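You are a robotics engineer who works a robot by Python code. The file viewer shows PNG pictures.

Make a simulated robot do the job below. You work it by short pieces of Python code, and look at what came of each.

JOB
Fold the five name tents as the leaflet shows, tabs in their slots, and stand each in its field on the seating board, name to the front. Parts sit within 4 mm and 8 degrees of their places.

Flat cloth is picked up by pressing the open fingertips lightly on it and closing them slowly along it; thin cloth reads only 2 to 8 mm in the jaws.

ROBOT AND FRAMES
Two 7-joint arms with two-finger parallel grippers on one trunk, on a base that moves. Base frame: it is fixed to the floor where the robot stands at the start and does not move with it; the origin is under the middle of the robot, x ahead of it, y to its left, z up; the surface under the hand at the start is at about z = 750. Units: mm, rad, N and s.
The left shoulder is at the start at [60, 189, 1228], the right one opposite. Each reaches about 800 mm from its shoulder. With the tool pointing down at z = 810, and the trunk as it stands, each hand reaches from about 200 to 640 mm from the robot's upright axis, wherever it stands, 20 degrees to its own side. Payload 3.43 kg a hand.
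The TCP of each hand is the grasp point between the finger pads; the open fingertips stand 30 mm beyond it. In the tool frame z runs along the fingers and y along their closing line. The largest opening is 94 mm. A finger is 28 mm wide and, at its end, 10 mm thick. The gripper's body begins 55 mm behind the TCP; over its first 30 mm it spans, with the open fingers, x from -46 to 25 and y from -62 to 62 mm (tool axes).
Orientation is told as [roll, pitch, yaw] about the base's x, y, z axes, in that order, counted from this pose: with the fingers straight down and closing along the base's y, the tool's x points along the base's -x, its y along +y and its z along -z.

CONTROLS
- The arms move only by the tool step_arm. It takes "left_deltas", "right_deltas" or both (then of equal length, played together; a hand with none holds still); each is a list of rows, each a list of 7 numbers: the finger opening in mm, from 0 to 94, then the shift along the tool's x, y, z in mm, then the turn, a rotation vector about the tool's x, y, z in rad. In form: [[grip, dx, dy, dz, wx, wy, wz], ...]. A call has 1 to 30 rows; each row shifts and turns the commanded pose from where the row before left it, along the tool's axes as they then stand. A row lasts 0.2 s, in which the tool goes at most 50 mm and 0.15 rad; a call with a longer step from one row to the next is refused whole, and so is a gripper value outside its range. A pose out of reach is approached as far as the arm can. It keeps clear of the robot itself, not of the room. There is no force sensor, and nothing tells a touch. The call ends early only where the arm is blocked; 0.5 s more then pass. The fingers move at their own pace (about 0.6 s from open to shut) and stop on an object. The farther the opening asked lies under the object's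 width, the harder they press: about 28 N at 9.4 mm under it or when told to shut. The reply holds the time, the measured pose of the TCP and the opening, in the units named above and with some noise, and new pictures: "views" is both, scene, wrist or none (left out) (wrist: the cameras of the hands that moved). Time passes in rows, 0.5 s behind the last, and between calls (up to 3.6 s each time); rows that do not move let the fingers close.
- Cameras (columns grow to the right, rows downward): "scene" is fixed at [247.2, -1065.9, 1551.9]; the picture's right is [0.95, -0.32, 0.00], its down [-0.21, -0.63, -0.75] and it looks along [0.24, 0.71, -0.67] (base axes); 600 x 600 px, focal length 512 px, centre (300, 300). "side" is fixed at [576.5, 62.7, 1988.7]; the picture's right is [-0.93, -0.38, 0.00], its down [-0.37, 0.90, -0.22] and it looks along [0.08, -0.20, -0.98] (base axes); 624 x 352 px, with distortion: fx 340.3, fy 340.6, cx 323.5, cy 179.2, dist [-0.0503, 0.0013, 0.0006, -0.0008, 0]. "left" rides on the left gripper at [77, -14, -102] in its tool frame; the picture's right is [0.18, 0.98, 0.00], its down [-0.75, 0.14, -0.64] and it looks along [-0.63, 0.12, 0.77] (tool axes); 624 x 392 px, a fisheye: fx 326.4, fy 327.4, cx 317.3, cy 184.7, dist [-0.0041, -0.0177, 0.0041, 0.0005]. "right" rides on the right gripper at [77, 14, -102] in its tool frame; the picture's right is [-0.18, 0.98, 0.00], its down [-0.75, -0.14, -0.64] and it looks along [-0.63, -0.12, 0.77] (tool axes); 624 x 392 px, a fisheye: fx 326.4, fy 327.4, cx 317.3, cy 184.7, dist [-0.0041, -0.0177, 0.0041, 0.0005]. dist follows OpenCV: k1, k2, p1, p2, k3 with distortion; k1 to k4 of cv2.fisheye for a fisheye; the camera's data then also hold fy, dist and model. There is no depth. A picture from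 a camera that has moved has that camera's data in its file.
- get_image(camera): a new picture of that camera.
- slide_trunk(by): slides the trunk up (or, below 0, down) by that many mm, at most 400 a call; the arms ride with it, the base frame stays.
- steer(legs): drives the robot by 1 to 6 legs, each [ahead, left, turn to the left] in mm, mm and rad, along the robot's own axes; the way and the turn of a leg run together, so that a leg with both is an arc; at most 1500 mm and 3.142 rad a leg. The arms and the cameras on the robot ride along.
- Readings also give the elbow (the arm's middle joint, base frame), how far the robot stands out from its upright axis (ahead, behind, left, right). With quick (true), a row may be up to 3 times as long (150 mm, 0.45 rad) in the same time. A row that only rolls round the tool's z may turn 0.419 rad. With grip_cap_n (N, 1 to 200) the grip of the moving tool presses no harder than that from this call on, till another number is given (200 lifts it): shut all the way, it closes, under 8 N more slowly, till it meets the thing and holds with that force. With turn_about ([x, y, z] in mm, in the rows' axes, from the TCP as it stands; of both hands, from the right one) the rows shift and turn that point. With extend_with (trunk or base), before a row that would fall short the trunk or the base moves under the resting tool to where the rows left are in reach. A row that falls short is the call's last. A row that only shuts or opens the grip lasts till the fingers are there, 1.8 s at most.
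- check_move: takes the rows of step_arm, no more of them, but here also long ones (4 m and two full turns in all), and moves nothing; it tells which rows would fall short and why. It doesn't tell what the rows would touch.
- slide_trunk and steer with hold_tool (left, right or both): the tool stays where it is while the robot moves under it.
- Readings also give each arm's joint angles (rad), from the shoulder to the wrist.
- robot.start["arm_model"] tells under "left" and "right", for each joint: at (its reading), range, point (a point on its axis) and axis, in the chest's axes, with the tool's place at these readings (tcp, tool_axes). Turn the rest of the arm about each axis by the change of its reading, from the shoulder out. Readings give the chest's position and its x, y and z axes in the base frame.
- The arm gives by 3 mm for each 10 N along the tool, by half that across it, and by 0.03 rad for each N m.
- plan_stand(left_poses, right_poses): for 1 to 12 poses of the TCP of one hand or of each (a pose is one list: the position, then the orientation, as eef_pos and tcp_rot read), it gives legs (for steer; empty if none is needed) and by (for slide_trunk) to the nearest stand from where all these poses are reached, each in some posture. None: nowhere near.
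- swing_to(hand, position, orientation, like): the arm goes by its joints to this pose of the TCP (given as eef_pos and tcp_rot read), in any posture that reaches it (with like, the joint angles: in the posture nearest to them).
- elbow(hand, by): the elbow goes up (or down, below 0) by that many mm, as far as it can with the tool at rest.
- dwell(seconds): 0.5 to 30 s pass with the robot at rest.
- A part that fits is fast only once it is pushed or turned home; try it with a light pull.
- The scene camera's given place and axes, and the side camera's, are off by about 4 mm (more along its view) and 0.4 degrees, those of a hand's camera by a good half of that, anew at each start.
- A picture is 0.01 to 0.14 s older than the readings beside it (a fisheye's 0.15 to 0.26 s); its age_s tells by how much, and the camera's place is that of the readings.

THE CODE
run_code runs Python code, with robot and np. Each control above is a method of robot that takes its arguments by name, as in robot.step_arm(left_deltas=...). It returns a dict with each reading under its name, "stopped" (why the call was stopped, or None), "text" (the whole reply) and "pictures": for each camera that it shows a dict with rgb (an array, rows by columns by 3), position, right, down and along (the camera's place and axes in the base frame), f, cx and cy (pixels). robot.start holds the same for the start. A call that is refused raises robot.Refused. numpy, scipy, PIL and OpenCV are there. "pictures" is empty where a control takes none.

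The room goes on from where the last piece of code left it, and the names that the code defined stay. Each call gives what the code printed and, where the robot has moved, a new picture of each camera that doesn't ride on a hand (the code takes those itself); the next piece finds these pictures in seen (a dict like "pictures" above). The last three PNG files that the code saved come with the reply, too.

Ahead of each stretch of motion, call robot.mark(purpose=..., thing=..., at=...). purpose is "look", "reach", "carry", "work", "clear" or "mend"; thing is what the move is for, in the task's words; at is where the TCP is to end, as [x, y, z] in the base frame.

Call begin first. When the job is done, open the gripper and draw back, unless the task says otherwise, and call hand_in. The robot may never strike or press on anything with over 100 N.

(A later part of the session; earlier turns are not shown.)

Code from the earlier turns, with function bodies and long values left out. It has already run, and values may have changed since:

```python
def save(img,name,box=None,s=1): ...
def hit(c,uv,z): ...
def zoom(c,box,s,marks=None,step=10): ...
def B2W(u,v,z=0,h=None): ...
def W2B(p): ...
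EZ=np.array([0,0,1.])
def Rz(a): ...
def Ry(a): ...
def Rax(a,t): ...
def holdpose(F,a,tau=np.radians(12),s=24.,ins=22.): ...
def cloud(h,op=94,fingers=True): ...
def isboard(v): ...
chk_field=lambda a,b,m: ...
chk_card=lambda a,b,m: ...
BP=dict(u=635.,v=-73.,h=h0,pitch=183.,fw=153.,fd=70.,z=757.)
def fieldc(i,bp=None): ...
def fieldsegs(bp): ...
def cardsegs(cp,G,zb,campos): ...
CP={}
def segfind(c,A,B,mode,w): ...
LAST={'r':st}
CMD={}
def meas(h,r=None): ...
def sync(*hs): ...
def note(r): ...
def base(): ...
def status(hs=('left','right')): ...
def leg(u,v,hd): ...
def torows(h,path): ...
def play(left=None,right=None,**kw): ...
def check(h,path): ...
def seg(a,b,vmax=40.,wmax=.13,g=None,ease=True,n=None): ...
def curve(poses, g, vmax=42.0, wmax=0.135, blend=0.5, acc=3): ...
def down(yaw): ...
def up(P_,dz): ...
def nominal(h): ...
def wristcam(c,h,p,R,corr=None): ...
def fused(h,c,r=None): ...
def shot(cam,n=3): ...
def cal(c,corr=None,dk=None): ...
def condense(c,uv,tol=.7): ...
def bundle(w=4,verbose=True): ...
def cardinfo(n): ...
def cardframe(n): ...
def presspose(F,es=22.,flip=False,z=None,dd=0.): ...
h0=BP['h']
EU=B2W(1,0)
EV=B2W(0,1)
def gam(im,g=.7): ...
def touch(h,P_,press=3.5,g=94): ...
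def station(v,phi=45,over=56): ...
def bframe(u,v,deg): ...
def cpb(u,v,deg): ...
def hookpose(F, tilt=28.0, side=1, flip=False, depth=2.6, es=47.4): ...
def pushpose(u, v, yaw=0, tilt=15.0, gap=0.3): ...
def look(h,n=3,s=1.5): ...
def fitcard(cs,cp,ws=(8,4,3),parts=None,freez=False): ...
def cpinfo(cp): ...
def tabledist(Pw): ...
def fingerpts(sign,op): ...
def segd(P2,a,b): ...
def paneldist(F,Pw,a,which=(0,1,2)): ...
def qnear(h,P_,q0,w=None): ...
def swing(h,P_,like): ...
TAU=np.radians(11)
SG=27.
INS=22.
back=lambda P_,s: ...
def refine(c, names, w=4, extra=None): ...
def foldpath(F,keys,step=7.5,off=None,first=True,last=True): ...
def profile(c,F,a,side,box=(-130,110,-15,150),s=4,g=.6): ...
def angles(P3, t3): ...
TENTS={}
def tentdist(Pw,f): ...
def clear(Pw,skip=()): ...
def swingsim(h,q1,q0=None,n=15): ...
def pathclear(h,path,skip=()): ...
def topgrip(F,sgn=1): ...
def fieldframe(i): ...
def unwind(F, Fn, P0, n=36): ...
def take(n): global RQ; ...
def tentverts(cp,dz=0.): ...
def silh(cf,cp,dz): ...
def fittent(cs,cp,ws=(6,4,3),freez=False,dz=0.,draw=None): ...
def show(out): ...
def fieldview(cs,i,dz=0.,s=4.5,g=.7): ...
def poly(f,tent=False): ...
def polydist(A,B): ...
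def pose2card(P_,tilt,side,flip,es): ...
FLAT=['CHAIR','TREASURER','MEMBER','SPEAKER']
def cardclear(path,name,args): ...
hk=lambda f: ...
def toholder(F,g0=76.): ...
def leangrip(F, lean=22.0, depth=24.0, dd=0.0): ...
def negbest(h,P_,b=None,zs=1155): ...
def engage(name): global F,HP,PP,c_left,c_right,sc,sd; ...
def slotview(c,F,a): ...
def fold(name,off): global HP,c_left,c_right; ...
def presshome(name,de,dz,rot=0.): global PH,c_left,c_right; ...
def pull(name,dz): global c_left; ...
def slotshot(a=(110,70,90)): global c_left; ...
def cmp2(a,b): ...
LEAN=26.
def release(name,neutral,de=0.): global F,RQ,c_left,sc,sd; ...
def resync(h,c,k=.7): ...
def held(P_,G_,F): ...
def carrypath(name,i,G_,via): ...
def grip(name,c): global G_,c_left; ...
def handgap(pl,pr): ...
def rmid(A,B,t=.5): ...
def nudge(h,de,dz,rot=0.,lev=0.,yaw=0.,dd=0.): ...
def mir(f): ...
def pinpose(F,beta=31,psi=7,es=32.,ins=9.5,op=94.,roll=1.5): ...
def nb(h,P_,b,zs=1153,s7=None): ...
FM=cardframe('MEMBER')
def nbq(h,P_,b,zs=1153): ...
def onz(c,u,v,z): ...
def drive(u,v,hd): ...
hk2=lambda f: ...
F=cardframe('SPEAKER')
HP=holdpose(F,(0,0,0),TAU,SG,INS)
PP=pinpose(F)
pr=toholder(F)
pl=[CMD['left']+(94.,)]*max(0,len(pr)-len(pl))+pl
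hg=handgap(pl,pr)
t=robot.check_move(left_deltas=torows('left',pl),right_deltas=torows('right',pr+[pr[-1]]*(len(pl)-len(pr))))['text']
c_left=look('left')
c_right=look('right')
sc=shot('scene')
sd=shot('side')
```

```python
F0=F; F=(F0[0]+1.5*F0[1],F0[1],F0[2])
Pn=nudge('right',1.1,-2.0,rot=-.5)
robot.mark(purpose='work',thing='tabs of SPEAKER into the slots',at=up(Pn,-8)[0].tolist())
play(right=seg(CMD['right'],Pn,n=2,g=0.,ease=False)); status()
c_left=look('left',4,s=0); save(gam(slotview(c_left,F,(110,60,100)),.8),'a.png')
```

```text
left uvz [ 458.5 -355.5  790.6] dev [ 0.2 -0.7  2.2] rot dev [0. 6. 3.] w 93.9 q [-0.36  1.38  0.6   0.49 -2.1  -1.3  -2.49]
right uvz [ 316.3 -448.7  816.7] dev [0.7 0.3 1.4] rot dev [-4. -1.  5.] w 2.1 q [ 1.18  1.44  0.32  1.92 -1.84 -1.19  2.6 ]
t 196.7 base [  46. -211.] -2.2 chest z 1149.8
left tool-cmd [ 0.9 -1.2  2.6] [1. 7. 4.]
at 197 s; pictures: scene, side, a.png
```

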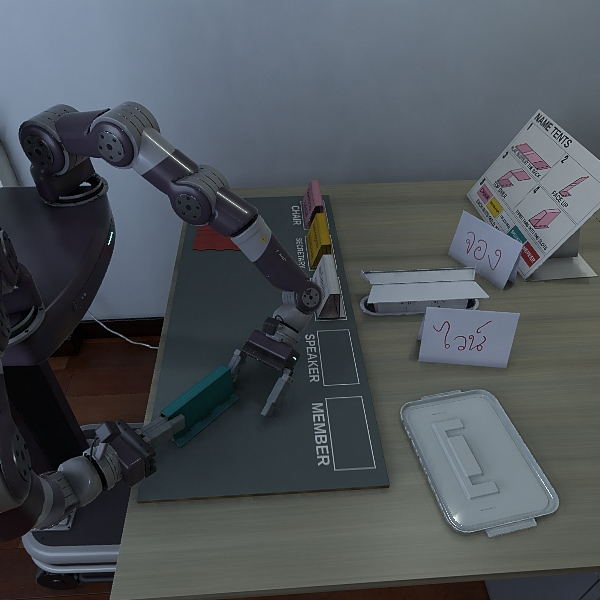

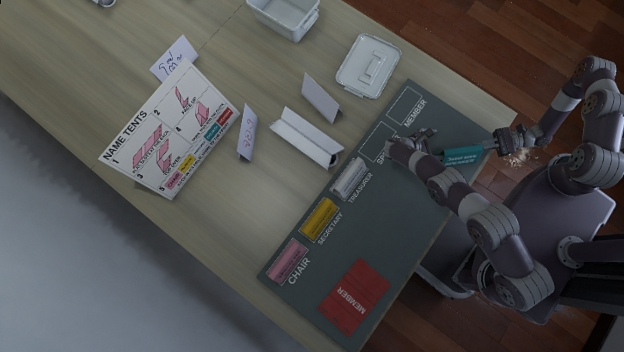

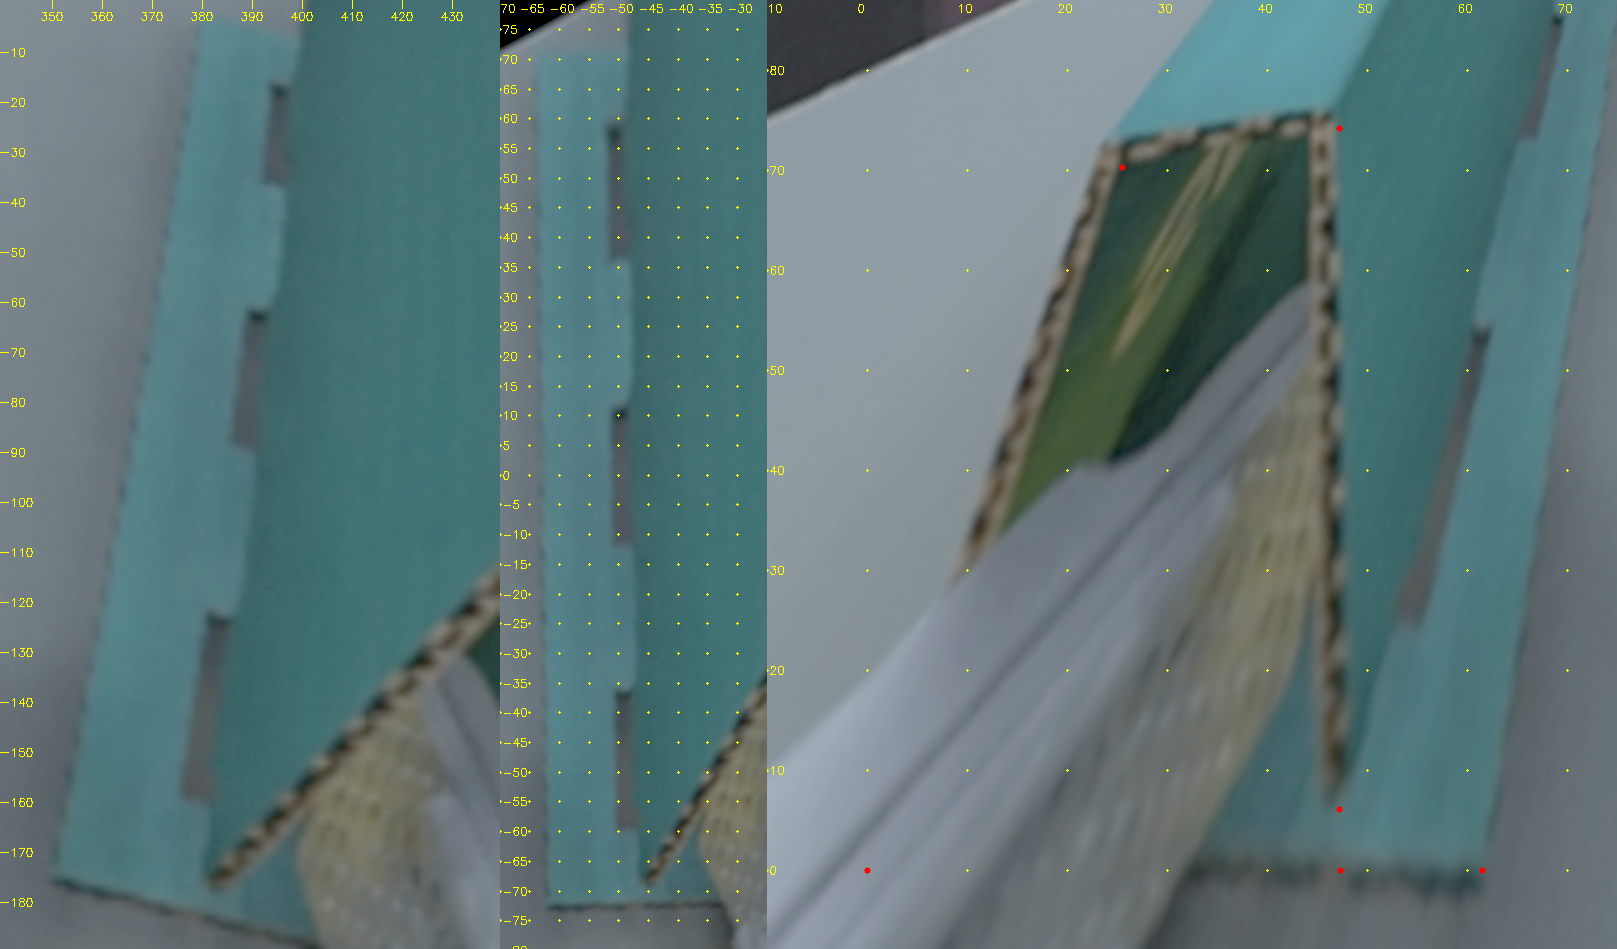

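```python
presshome('SPEAKER',0.6,8.8)
save(gam(slotview(c_left,F,(110,70,90)),.8),'a.png')
```

```text
left uvz [ 458.5 -355.4  790.5] dev [ 0.1 -0.6  2.1] rot dev [1. 4. 5.] w 93.9 q [-0.36  1.38  0.6   0.48 -2.1  -1.3  -2.49]
right uvz [ 318.2 -449.8  812.7] dev [ 2.1 -0.5  6.2] rot dev [7. 2. 3.] w 2.1 q [ 1.18  1.46  0.31  1.9  -1.84 -1.2   2.62]
t 197.8 base [  46. -212.] -2.2 chest z 1150.2
left tool-cmd [ 0.4 -0.9  1.9] [1. 4. 4.]
at 198 s; pictures: scene, side, a.png
```

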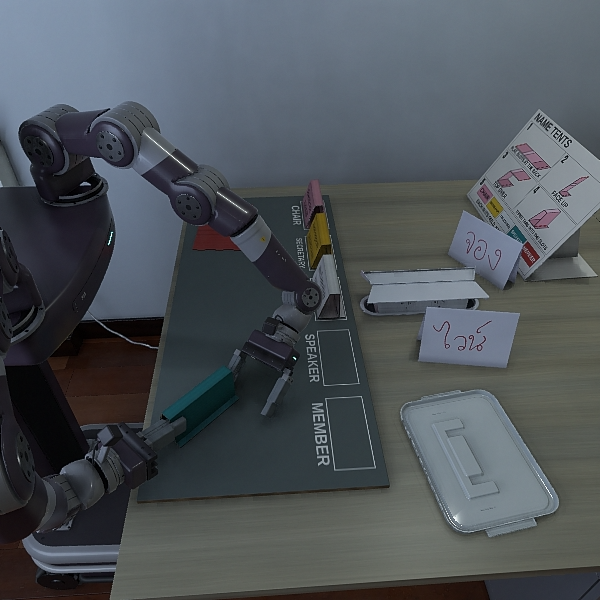

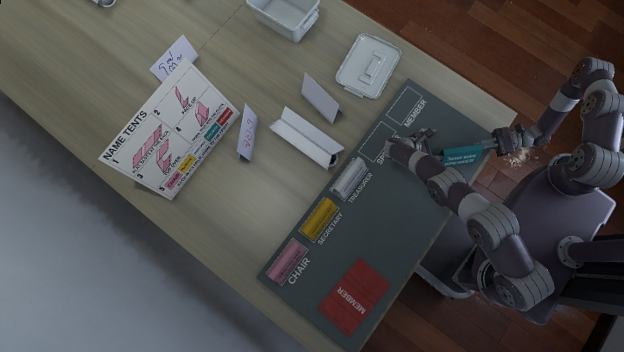

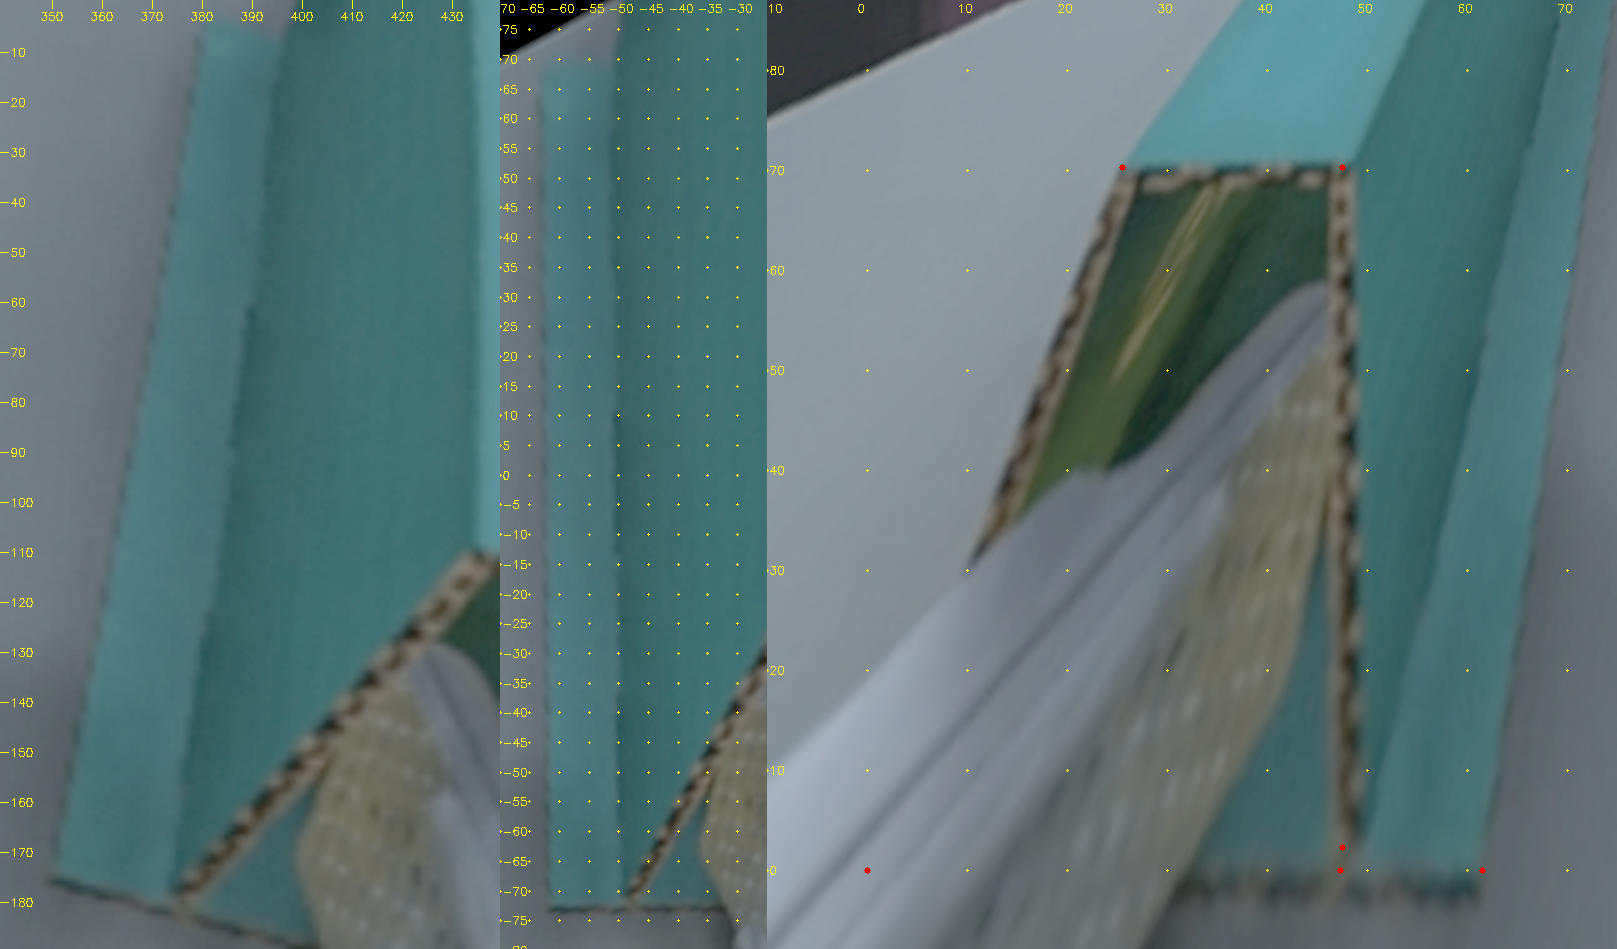

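```python
c_home=c_left
pull('SPEAKER',7.6); cmp2(c_home,c_left); save(gam(slotview(c_left,F,(110,70,90)),.8),'a.png')
```

```text
left uvz [ 458.8 -355.5  790.7] dev [ 0.5 -0.7  2.3] rot dev [0. 5. 3.] w 93.9 q [-0.36  1.37  0.6   0.49 -2.1  -1.3  -2.49]
right uvz [ 316.3 -449.   815.3] dev [0.2 0.4 1.2] rot dev [-9.  7.  1.] w 1.7 q [ 1.18  1.44  0.32  1.92 -1.83 -1.18  2.6 ]
t 198.7 base [  46. -211.] -2.2 chest z 1149.7
left tool-cmd [ 0.6 -0.9  2.1] [1. 5. 3.]
at 199 s; pictures: scene, side, b.png, a.png
```

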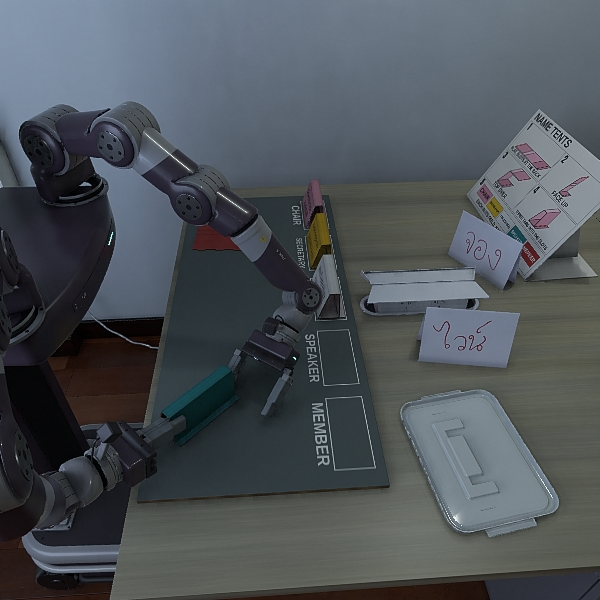

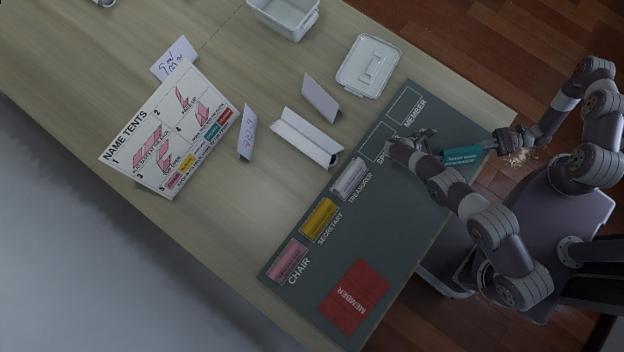

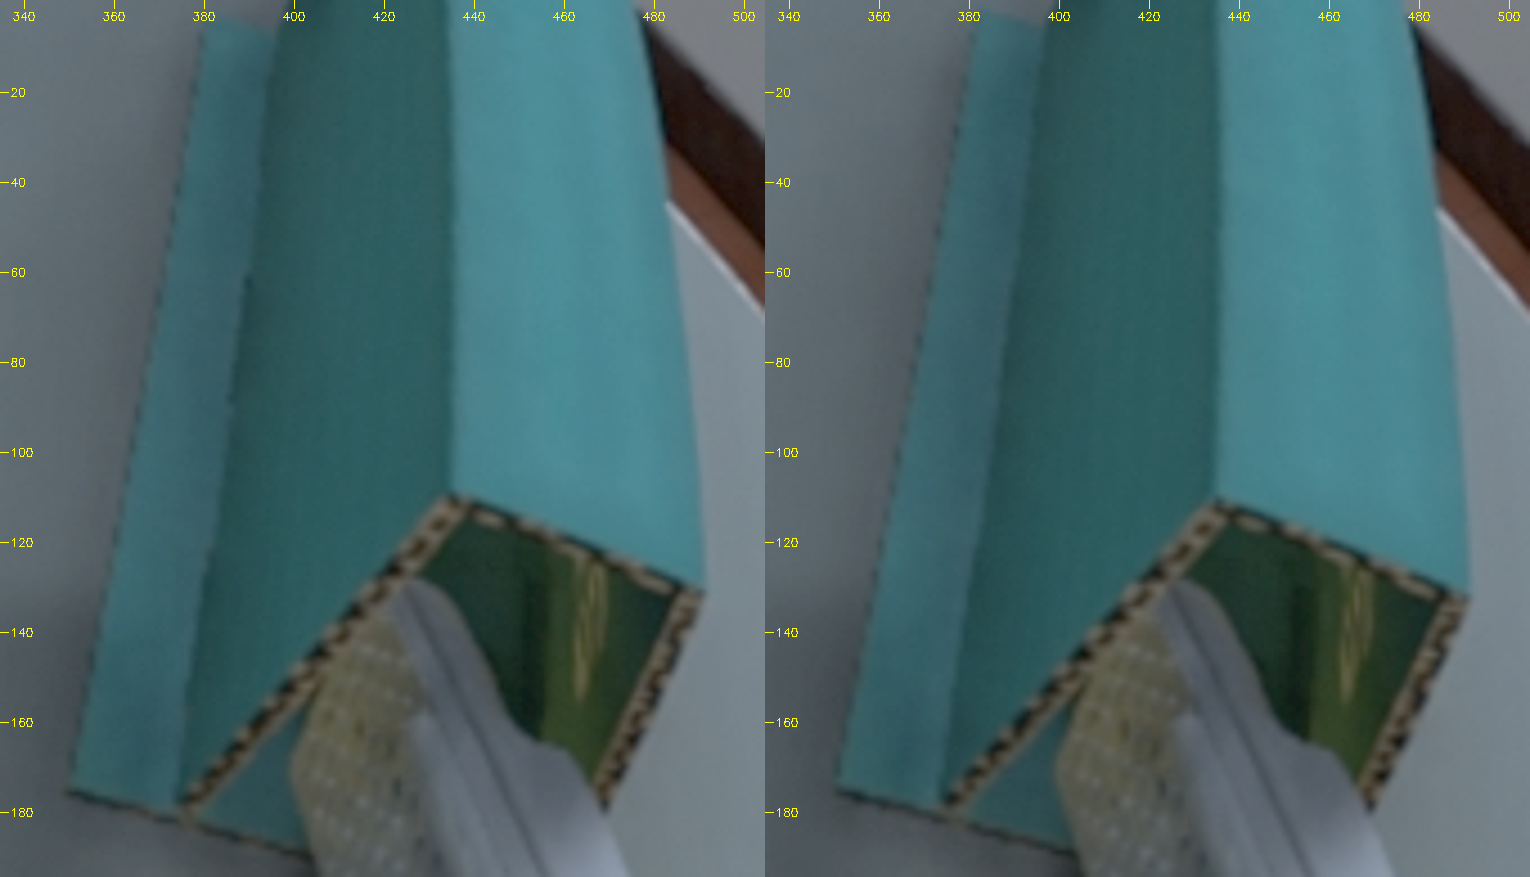

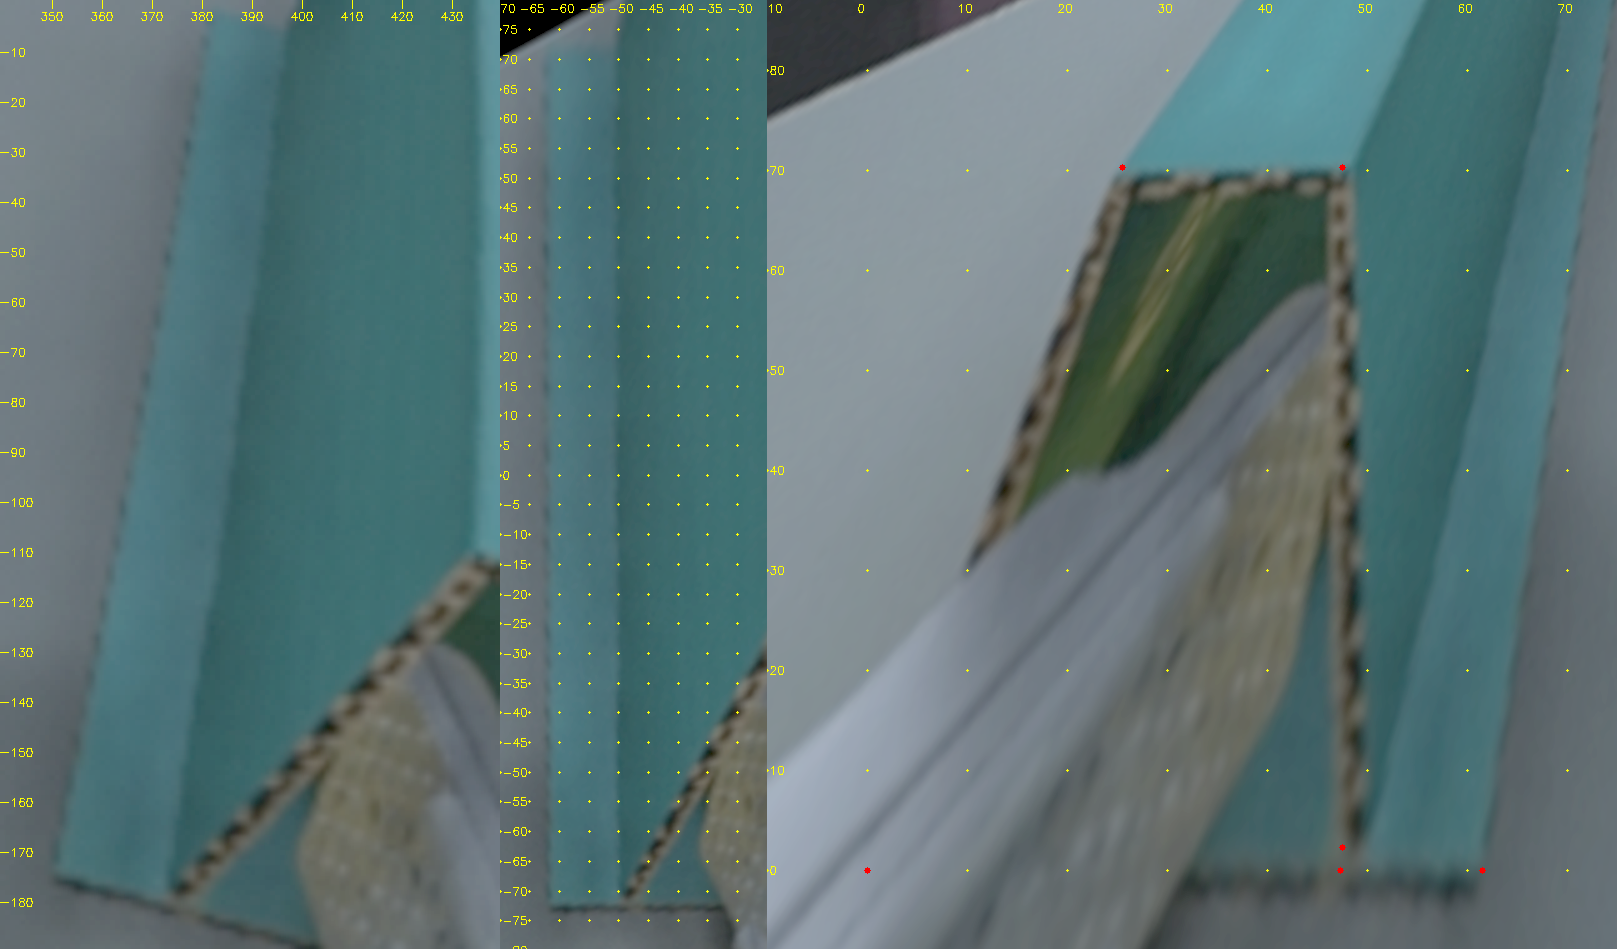

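```python
FLAT.remove('SPEAKER')
release('SPEAKER',5.0,1.0)
```

```text
[ 0.  0.  3.  9. 12. 13. 16. 20. 24. 27.] every row is in reach
left uvz [ 359.8 -384.   890.9] dev [-2.7 -1.1  1.1] rot dev [-0. -3.  4.] w 93.9 q [-0.73  0.49  0.95  1.07 -2.45 -0.76 -2.14]
right uvz [ 252.8 -442.   854.2] dev [0.4 1.5 0.1] rot dev [-3. -1.  4.] w 29.9 q [ 1.66  1.36  0.52  1.93 -2.14 -1.09  1.31]
t 203.4 base [  46. -211.] -2.2 chest z 1149.0
left tool-cmd [-1.9 -0.7  0.1] [ 0. -3.  4.]
([339.5, -360.2], -45.4)
([340.1, -358.6], -44.7) (7, 0.63, 0.0)
([339.9, -354.2], -46.3) (6, 1.76, 0.0)
([340.0, -359.9], -45.0) (8, 0.75, 0.0)
([340.2, -359.6], -45.1) (21, 1.28, 0.0)
at 203 s; pictures: scene, side, left.png, a.png
```

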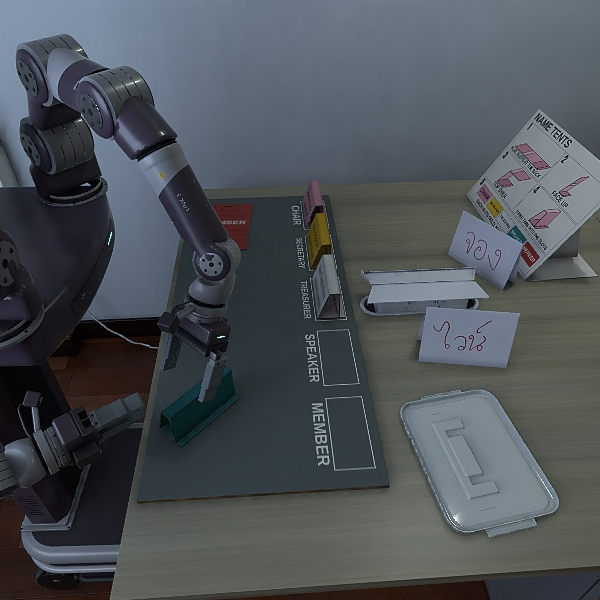

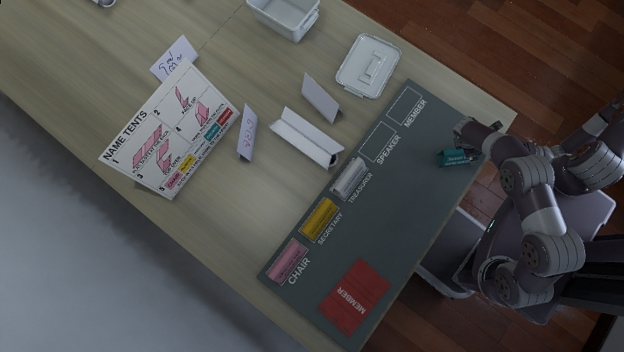

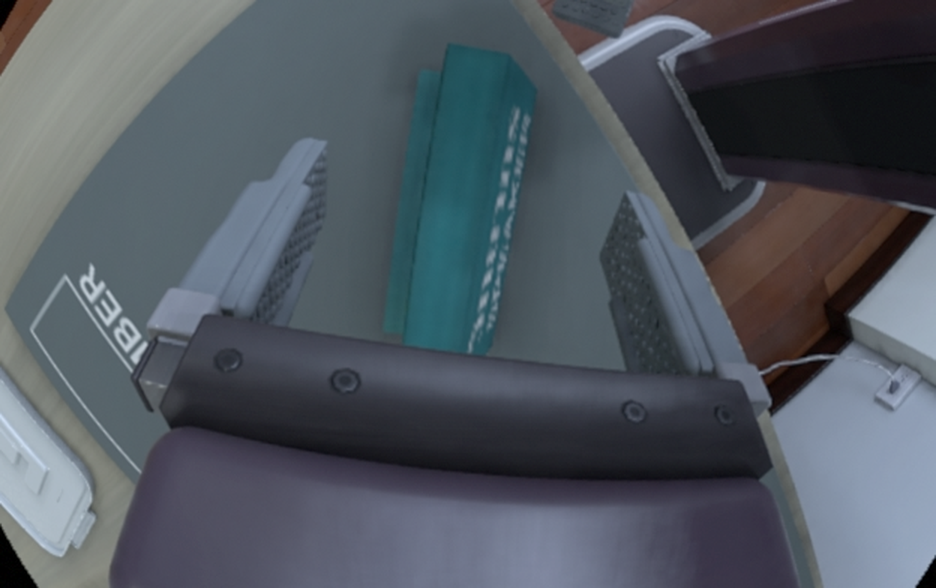

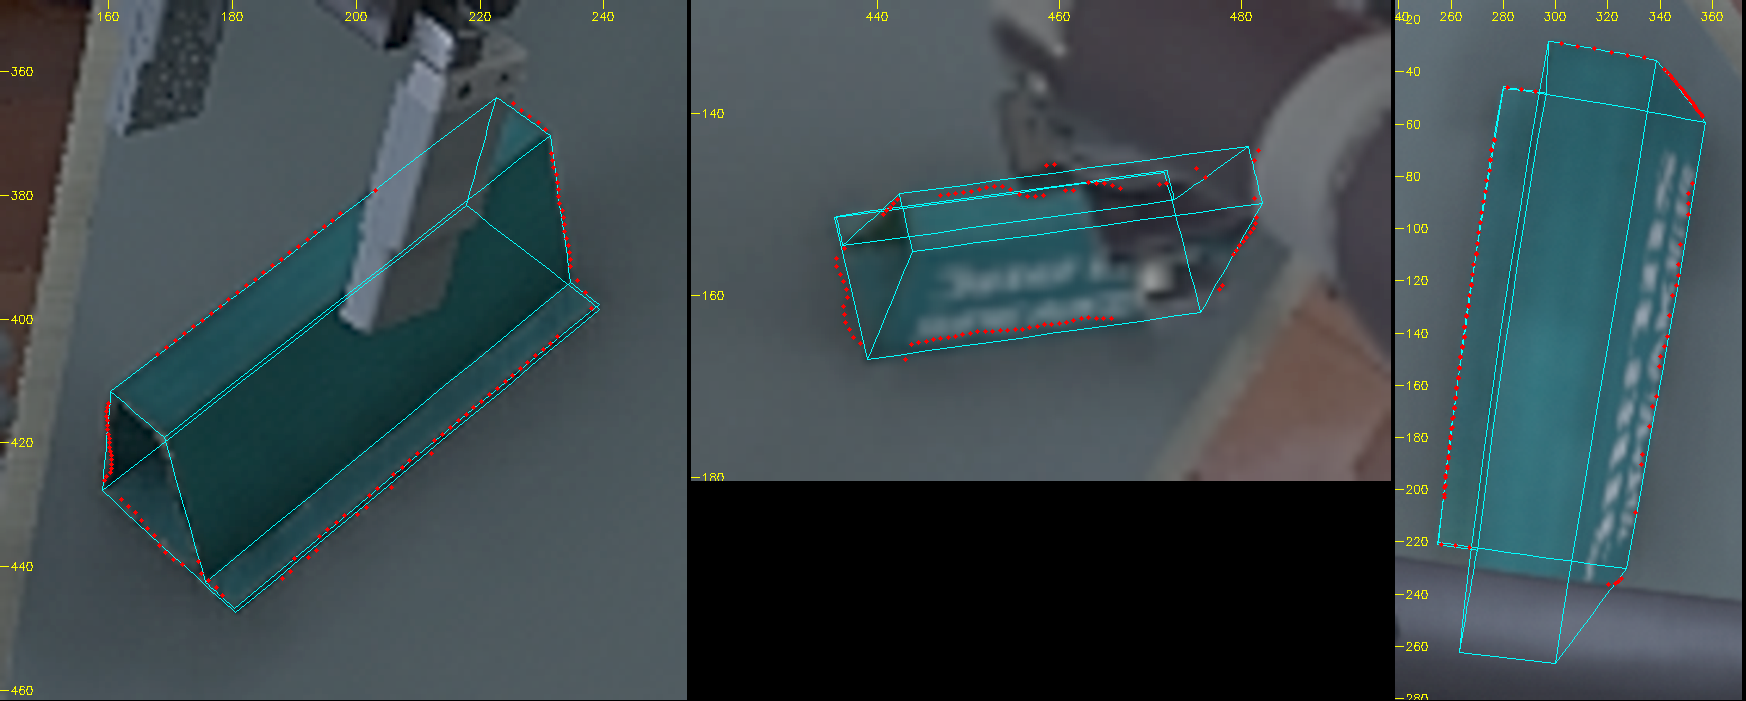

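```python
G_=leangrip(TENTS['SPEAKER'],LEAN)
robot.mark(purpose='reach',thing='ridge of the SPEAKER tent',at=G_[0].tolist())
resync('left',c_left,.2)
pl=curve([CMD['left'],G_],(94,46),vmax=22); play(pl,take(len(pl)))
play(left=[G_+(0.,)],grip_cap_n=8); status(['left']); c_left=look('left',s=0)
assert 30<LAST['r']['left_width']<36
pl,TF=carrypath('SPEAKER',3,G_,[bframe(520,-270,-5)])
t=check('left',pl); print(t); assert 'every' in t
robot.mark(purpose='carry',thing='SPEAKER tent into its field',at=TF[0].tolist())
play(pl,take(len(pl))); status()
c_left=look('left',4); sd=shot('side'); sc=shot('scene')
save(np.vstack([fieldview([c_left],3),fieldview([c_left],3,dz=5+2.6)]),'a.png')
```

```text
left uvz [ 363.5 -383.8  843.2] dev [ 0.1 -1.6  1.4] rot dev [-3. -4.  8.] w 32.4 q [-0.72  0.63  0.96  0.99 -2.41 -0.71 -2.2 ]
t 206.3 base [  46. -211.] -2.2 chest z 1149.0
left tool-cmd [ 0.9 -1.5  1.2] [-1. -4.  7.]
11 tent to tents [226, 410, 41] hand 54.0
every row is in reach
left uvz [ 637.2 -253.6  850. ] dev [0.1 0.4 3.2] rot dev [ 1. -2.  3.] w 32.4 q [-0.22  1.14  0.48  0.62 -2.55 -0.87 -1.69]
right uvz [ 217.5 -408.3  870.1] dev [ 0.4 -0.8  0.8] rot dev [-1. -3.  3.] w 29.9 q [ 1.93  1.41  0.61  1.83 -2.52 -1.09  0.53]
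t 209.3 base [  46. -211.] -2.2 chest z 1150.7
left tool-cmd [0.8 1.3 3.1] [ 0. -1.  2.]
at 209 s; pictures: scene, side, left.png, a.png
```

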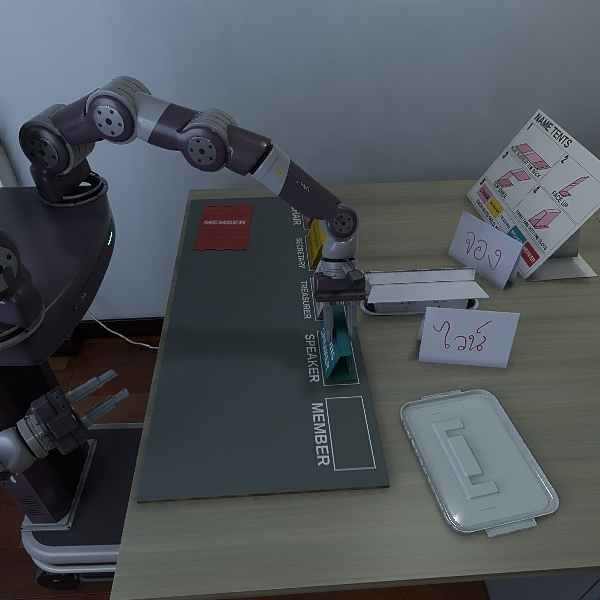

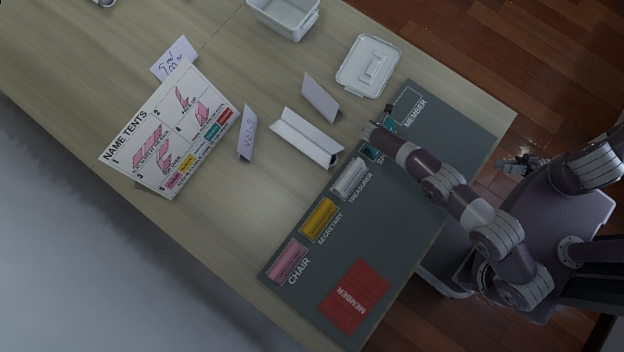

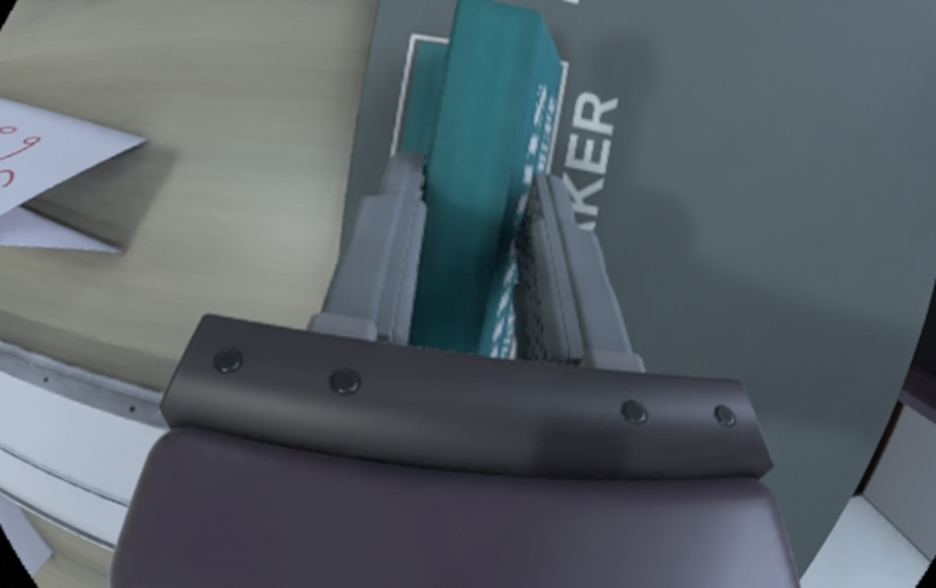

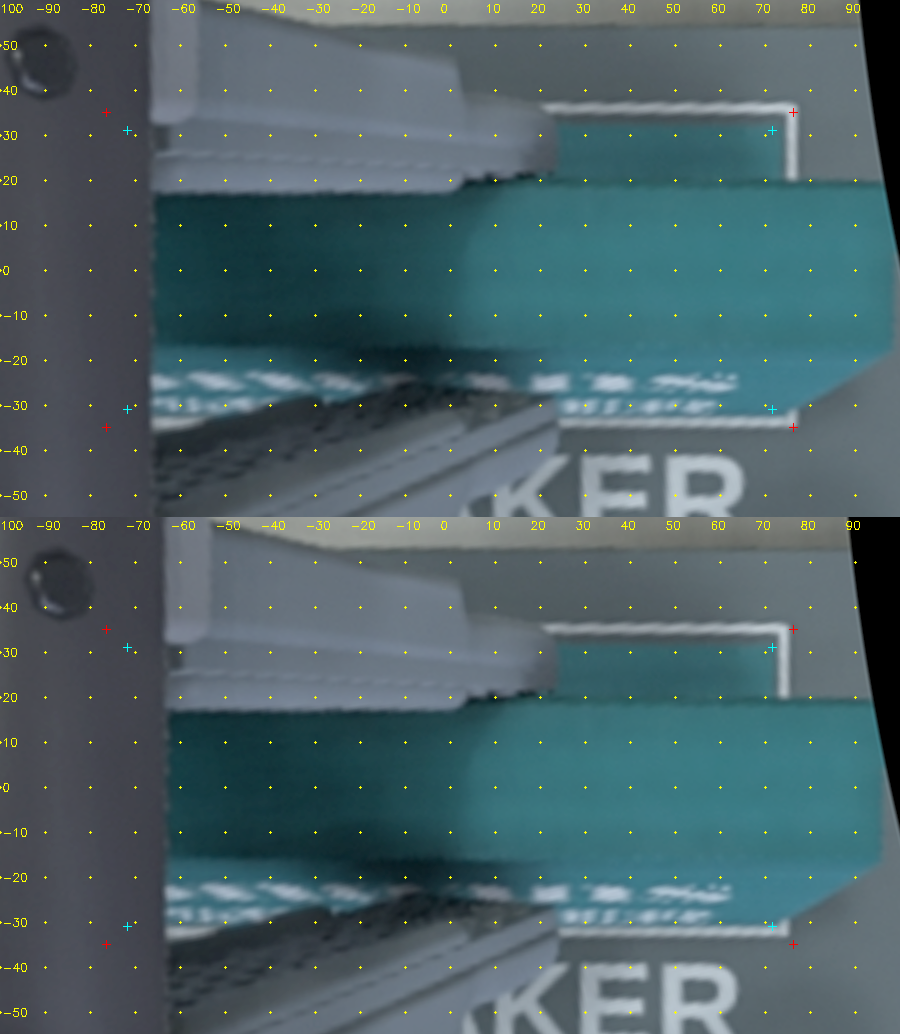

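```python
P0=CMD['left']; PD=(P0[0]+0.3*EU-7.5*EZ,P0[1])
play(left=seg(P0,PD,n=3,g=0.,ease=False)); status(['left'])
c_left=look('left',4,s=0); sd=shot('side'); sc=shot('scene')
save(np.vstack([fieldview([c_left],3,dz=1.3),fieldview([sc],3)]),'a.png')
```

```text
left uvz [ 636.2 -254.1  843.3] dev [-1.3 -0.   4. ] rot dev [ 1. -2.  3.] w 32.4 q [-0.22  1.17  0.46  0.6  -2.55 -0.87 -1.69]
t 210.2 base [  46. -211.] -2.2 chest z 1149.4
left tool-cmd [-0.   0.4  4. ] [ 0. -1.  2.]
at 210 s; pictures: scene, side, a.png
```

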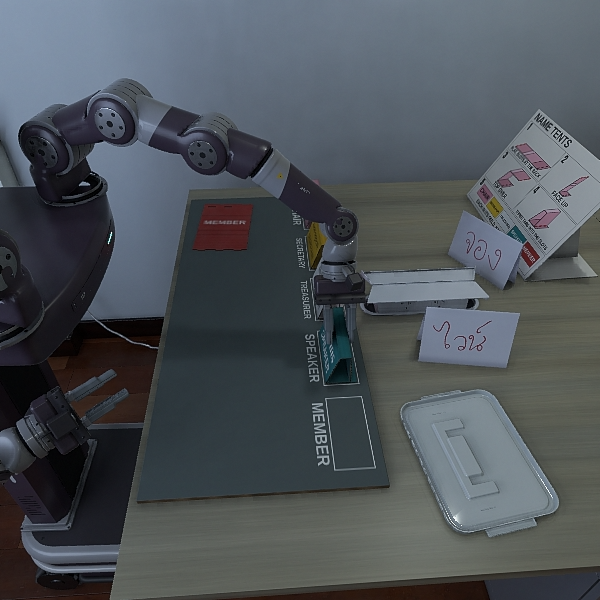

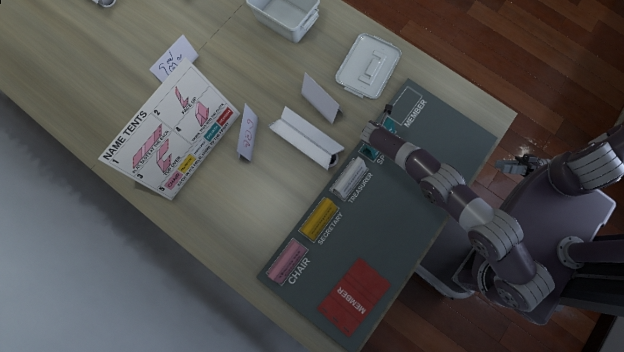

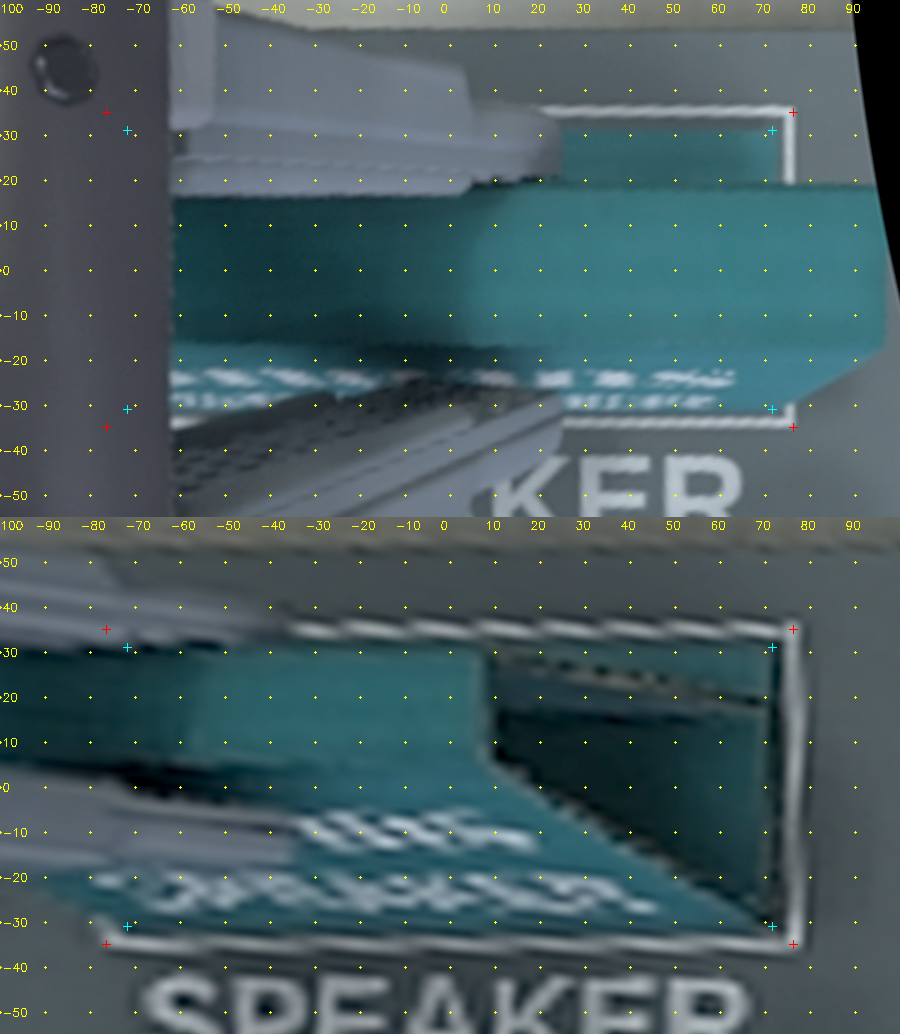

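```python
cs=cal(sc)
print('table left edge',[np.round(W2B(hit(cs,uv,754))).tolist() for uv in [(190,190),(400,183)]])
save(gam(zoom(sc,(60,280,200,380),7),.5),'a.png')
print('skirting foot',[np.round(W2B(hit(cs,uv,0))).tolist() for uv in [(90,338),(150,337)]])
print(cardinfo('MEMBER'))
for c in (sc,sd): show(fitcard([cal(c)],CP['MEMBER'],ws=(5,3)))
for t in (40,45):
    H_=hookpose(FM,t,1,True,3,47.8); P_=W2B(cloud('left',76)@H_[1].T+H_[0]); print(t,P_.max(0).round(),P_.min(0).round())
```

```text
table left edge [[262.0, 476.0, 754.0], [928.0, 474.0, 754.0]]
skirting foot [[-278.0, 604.0, 0.0], [-25.0, 592.0, 0.0]]
(array([382.6, 307.8]), np.float64(86.6))
([382.1, 308.8], 85.8) (9, 0.53, 0.0)
([382.1, 307.0], 85.8) (8, 0.18, 0.0)
40 [ 453.  561. 1013.] [324. 331. 760.]
45 [ 454.  576. 1001.] [325. 333. 760.]
at 210 s; pictures: a.png
```

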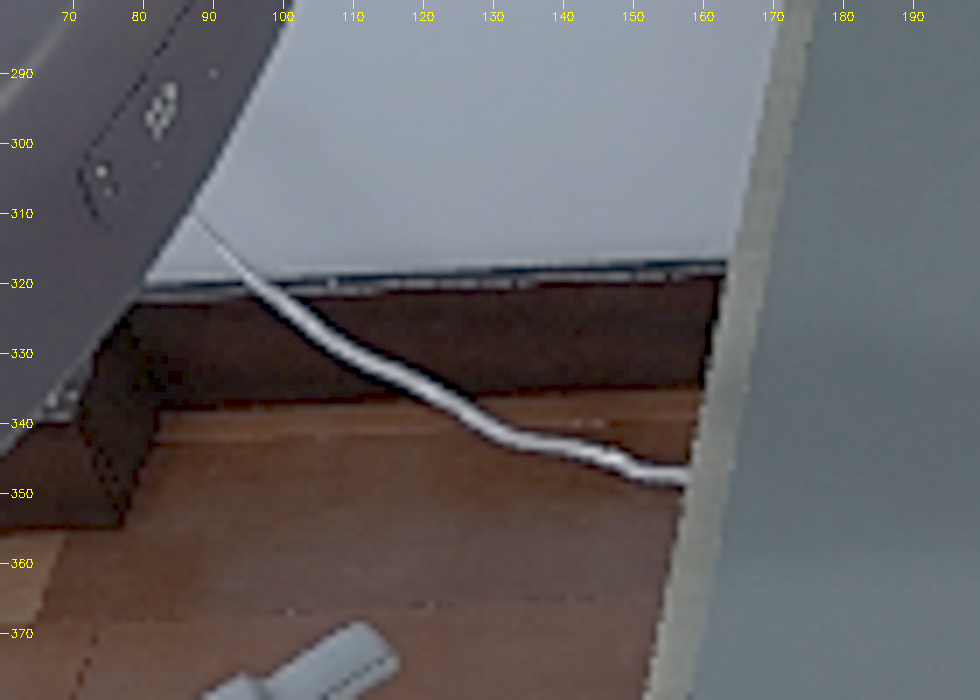

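```python
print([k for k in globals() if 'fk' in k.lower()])
TENTS['SPEAKER']=fieldframe(3); CP['SPEAKER']=np.r_[TENTS['SPEAKER'][0][:2],BP['h']]
CP['MEMBER']=cpb(382.1,307.8,85.9); FM=cardframe('MEMBER')
STC=(52,-92,3.5); wC=B2W(*STC[:2]); bC=np.array([wC[0],wC[1],h0+np.radians(STC[2])])
ch=LAST['r']['chest position']; bB=np.array([ch[0],ch[1],base()[2]])
def toB(P_):
    Rr=Rz(bB[2]-bC[2]); return (np.r_[bB[:2],0]+Rr@(P_[0]-np.r_[bC[:2],0]),Rr@P_[1])
Mf=mir(bframe(338,66,43)); PPm=pinpose(Mf); HK=hk(FM)
RW=(B2W(485,-115,918),rmid(leangrip(mir(fieldframe(2)),LEAN)[1],PPm[1],.7))
LH=up(HK,60)
print(nbq('right',RW,bC),nbq('left',LH,bC),np.round(W2B(toB(RW)[0])),np.round(W2B(toB(LH)[0])))
def rollpath(A,B,via,roll_sign,n):
    # tool z by the shortest arc, roll spread evenly, position along a smooth curve
    za,zb=A[1][:,2],B[1][:,2]; ax=np.cross(za,zb); ang=np.arctan2(np.linalg.norm(ax),za@zb); ax/=np.linalg.norm(ax)
    Rr=(Rax(ax,ang)@A[1]).T@B[1]; ro=np.arctan2(Rr[1,0],Rr[0,0])
    if ro*roll_sign<0: ro+=2*np.pi*roll_sign
    from scipy.interpolate import CubicSpline
    Pp=np.array([A[0]]+list(via)+[B[0]]); s=np.r_[0,np.cumsum(np.linalg.norm(np.diff(Pp,axis=0),axis=1))]; cs_=CubicSpline(s/s[-1],Pp,bc_type='natural')
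    ts=np.cumsum(np.minimum(1,np.minimum(np.arange(n)+1,n-np.arange(n))/2.5)); ts=ts/ts[-1]
    print('arc',round(ang,2),'roll',round(ro,2),'per row',round(np.hypot(ang,ro)*np.diff(ts).max(),3))
    return [(cs_(t),Rax(ax,ang*t)@A[1]@Rz(ro*t)) for t in ts]
print(LAST['r']['right joints allow a turn about the tool\'s z of'] if 'right joints allow a turn about the tool\'s z of' in LAST['r'] else [k for k in LAST['r'] if 'allow' in k])
for sg in (1,-1):
    pr=[P_+(60.,) for P_ in rollpath(CMD['right'],toB(RW),[B2W(370,-400,915)],sg,28)]
    print(sg,check('right',pr),pathclear('right',pr))
```

```text
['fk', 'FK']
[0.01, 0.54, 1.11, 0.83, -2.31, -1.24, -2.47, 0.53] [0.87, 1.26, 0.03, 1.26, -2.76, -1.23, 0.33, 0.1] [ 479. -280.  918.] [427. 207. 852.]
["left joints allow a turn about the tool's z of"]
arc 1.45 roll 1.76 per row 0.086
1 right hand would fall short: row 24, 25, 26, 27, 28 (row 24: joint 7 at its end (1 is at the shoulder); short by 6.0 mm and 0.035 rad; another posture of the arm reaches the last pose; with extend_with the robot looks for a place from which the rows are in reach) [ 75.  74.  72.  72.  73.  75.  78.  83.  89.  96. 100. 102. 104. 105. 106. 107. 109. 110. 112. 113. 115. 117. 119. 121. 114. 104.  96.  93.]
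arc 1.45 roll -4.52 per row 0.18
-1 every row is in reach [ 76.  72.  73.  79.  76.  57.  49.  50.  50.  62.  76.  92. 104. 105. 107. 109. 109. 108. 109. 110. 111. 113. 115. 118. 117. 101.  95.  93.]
at 210 s; pictures: scene, side
```

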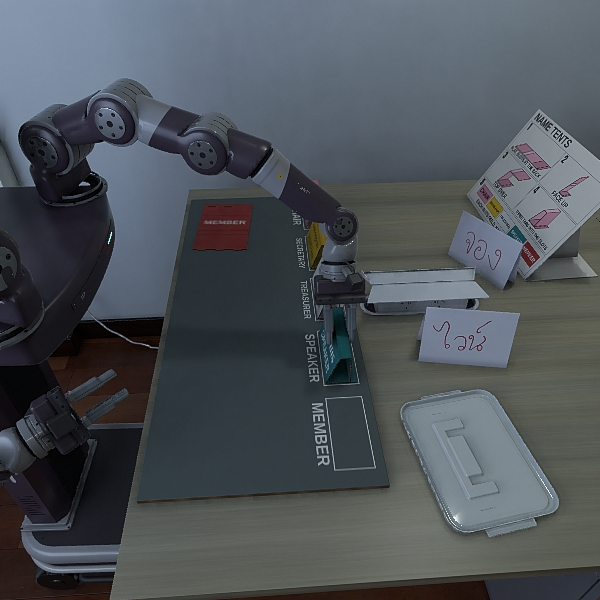

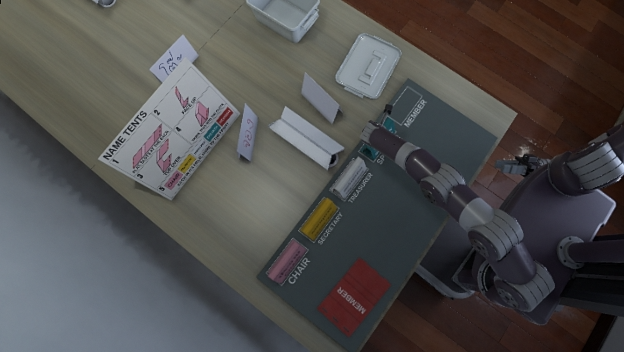

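```python
PD2=(PD[0]+1.0*EU+1.3*EV,PD[1])
pr=rollpath(CMD['right'],toB(RW),[B2W(370,-400,915)],-1,36); pr=[P_+(float(np.interp(i,[0,35],[30,94])),) for i,P_ in enumerate(pr)]
U=up(PD2,70)
pl1=[up(PD2,12)+(46.,),up(PD2,36)+(46.,),up(PD2,60)+(48.,)]
pl2=rollpath(up(PD2,60),toB(LH),[B2W(610,-225,935),B2W(500,-10,925)],-1,28); pl2=[P_+(float(np.interp(i,[0,27],[50,76])),) for i,P_ in enumerate(pl2)]
pl=pl1+pl2
keep=CMD['left']; CMD['left']=PD2
print(pathclear('left',pl)); print(pathclear('right',pr)); print(handgap(pl,pr))
print(max(np.linalg.norm(r[4:]) for r in torows('left',pl)),max(np.linalg.norm(r[4:]) for r in torows('right',pr)),max(np.linalg.norm(r[1:4]) for r in torows('left',pl)))
pl_=pl+[pl[-1]]*(36-len(pl)); ix=list(range(1,36,2))
print(robot.check_move(left_deltas=torows('left',[pl_[i] for i in ix]),right_deltas=torows('right',[pr[i] for i in ix]))['text'])
CMD['left']=keep
print([np.round(W2B(p)).tolist() for p,R,g in pl])
```

```text
arc 1.45 roll -4.52 per row 0.138
arc 0.26 roll -3.0 per row 0.114
[  0.   9.  33.  38.  48.  59.  68.  75.  79.  82.  83.  86.  85.  84.  86.  89.  94. 101. 111. 104.  98.  92.  86.  81.  77.  73.  69.  66.  63.  61.  60.]
[ 77.  73.  71.  74.  80.  80.  65.  53.  49.  50.  49.  54.  64.  75.  87. 100. 104. 104. 105. 106. 106. 105. 104. 104. 104. 105. 106. 107. 109. 111. 114.
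 107. 101.  97.  94.  93.]
[355. 351. 346. 337. 325. 312. 301. 292. 285. 280. 277. 276. 277. 280. 285. 292. 300. 309. 318. 328. 339. 350. 361. 372. 384. 397. 411. 426. 442. 455. 459.
 450. 438. 425. 414. 409.]
0.11401911574325266 0.13803122041438282 24.000000000000004
every row is in reach
[[638.0, -253.0, 851.0], [638.0, -253.0, 875.0], [638.0, -253.0, 899.0], [634.0, -249.0, 905.0], [625.0, -241.0, 917.0], [615.0, -230.0, 930.0], [604.0, -218.0, 941.0], [594.0, -204.0, 949.0], [583.0, -189.0, 954.0], [573.0, -173.0, 957.0], [564.0, -155.0, 958.0], [554.0, -137.0, 957.0], [545.0, -117.0, 954.0], [536.0, -98.0, 950.0], [527.0, -78.0, 946.0], [519.0, -57.0, 940.0], [510.0, -37.0, 934.0], [503.0, -17.0, 927.0], [495.0, 3.0, 921.0], [488.0, 22.0, 914.0], [481.0, 41.0, 908.0], [475.0, 60.0, 902.0], [468.0, 79.0, 896.0], [462.0, 97.0, 889.0], [456.0, 115.0, 883.0], [451.0, 133.0, 877.0], [445.0, 151.0, 871.0], [439.0, 168.0, 865.0], [434.0, 186.0, 859.0], [430.0, 200.0, 854.0], [427.0, 207.0, 852.0]]
at 210 s; pictures: scene, side
```

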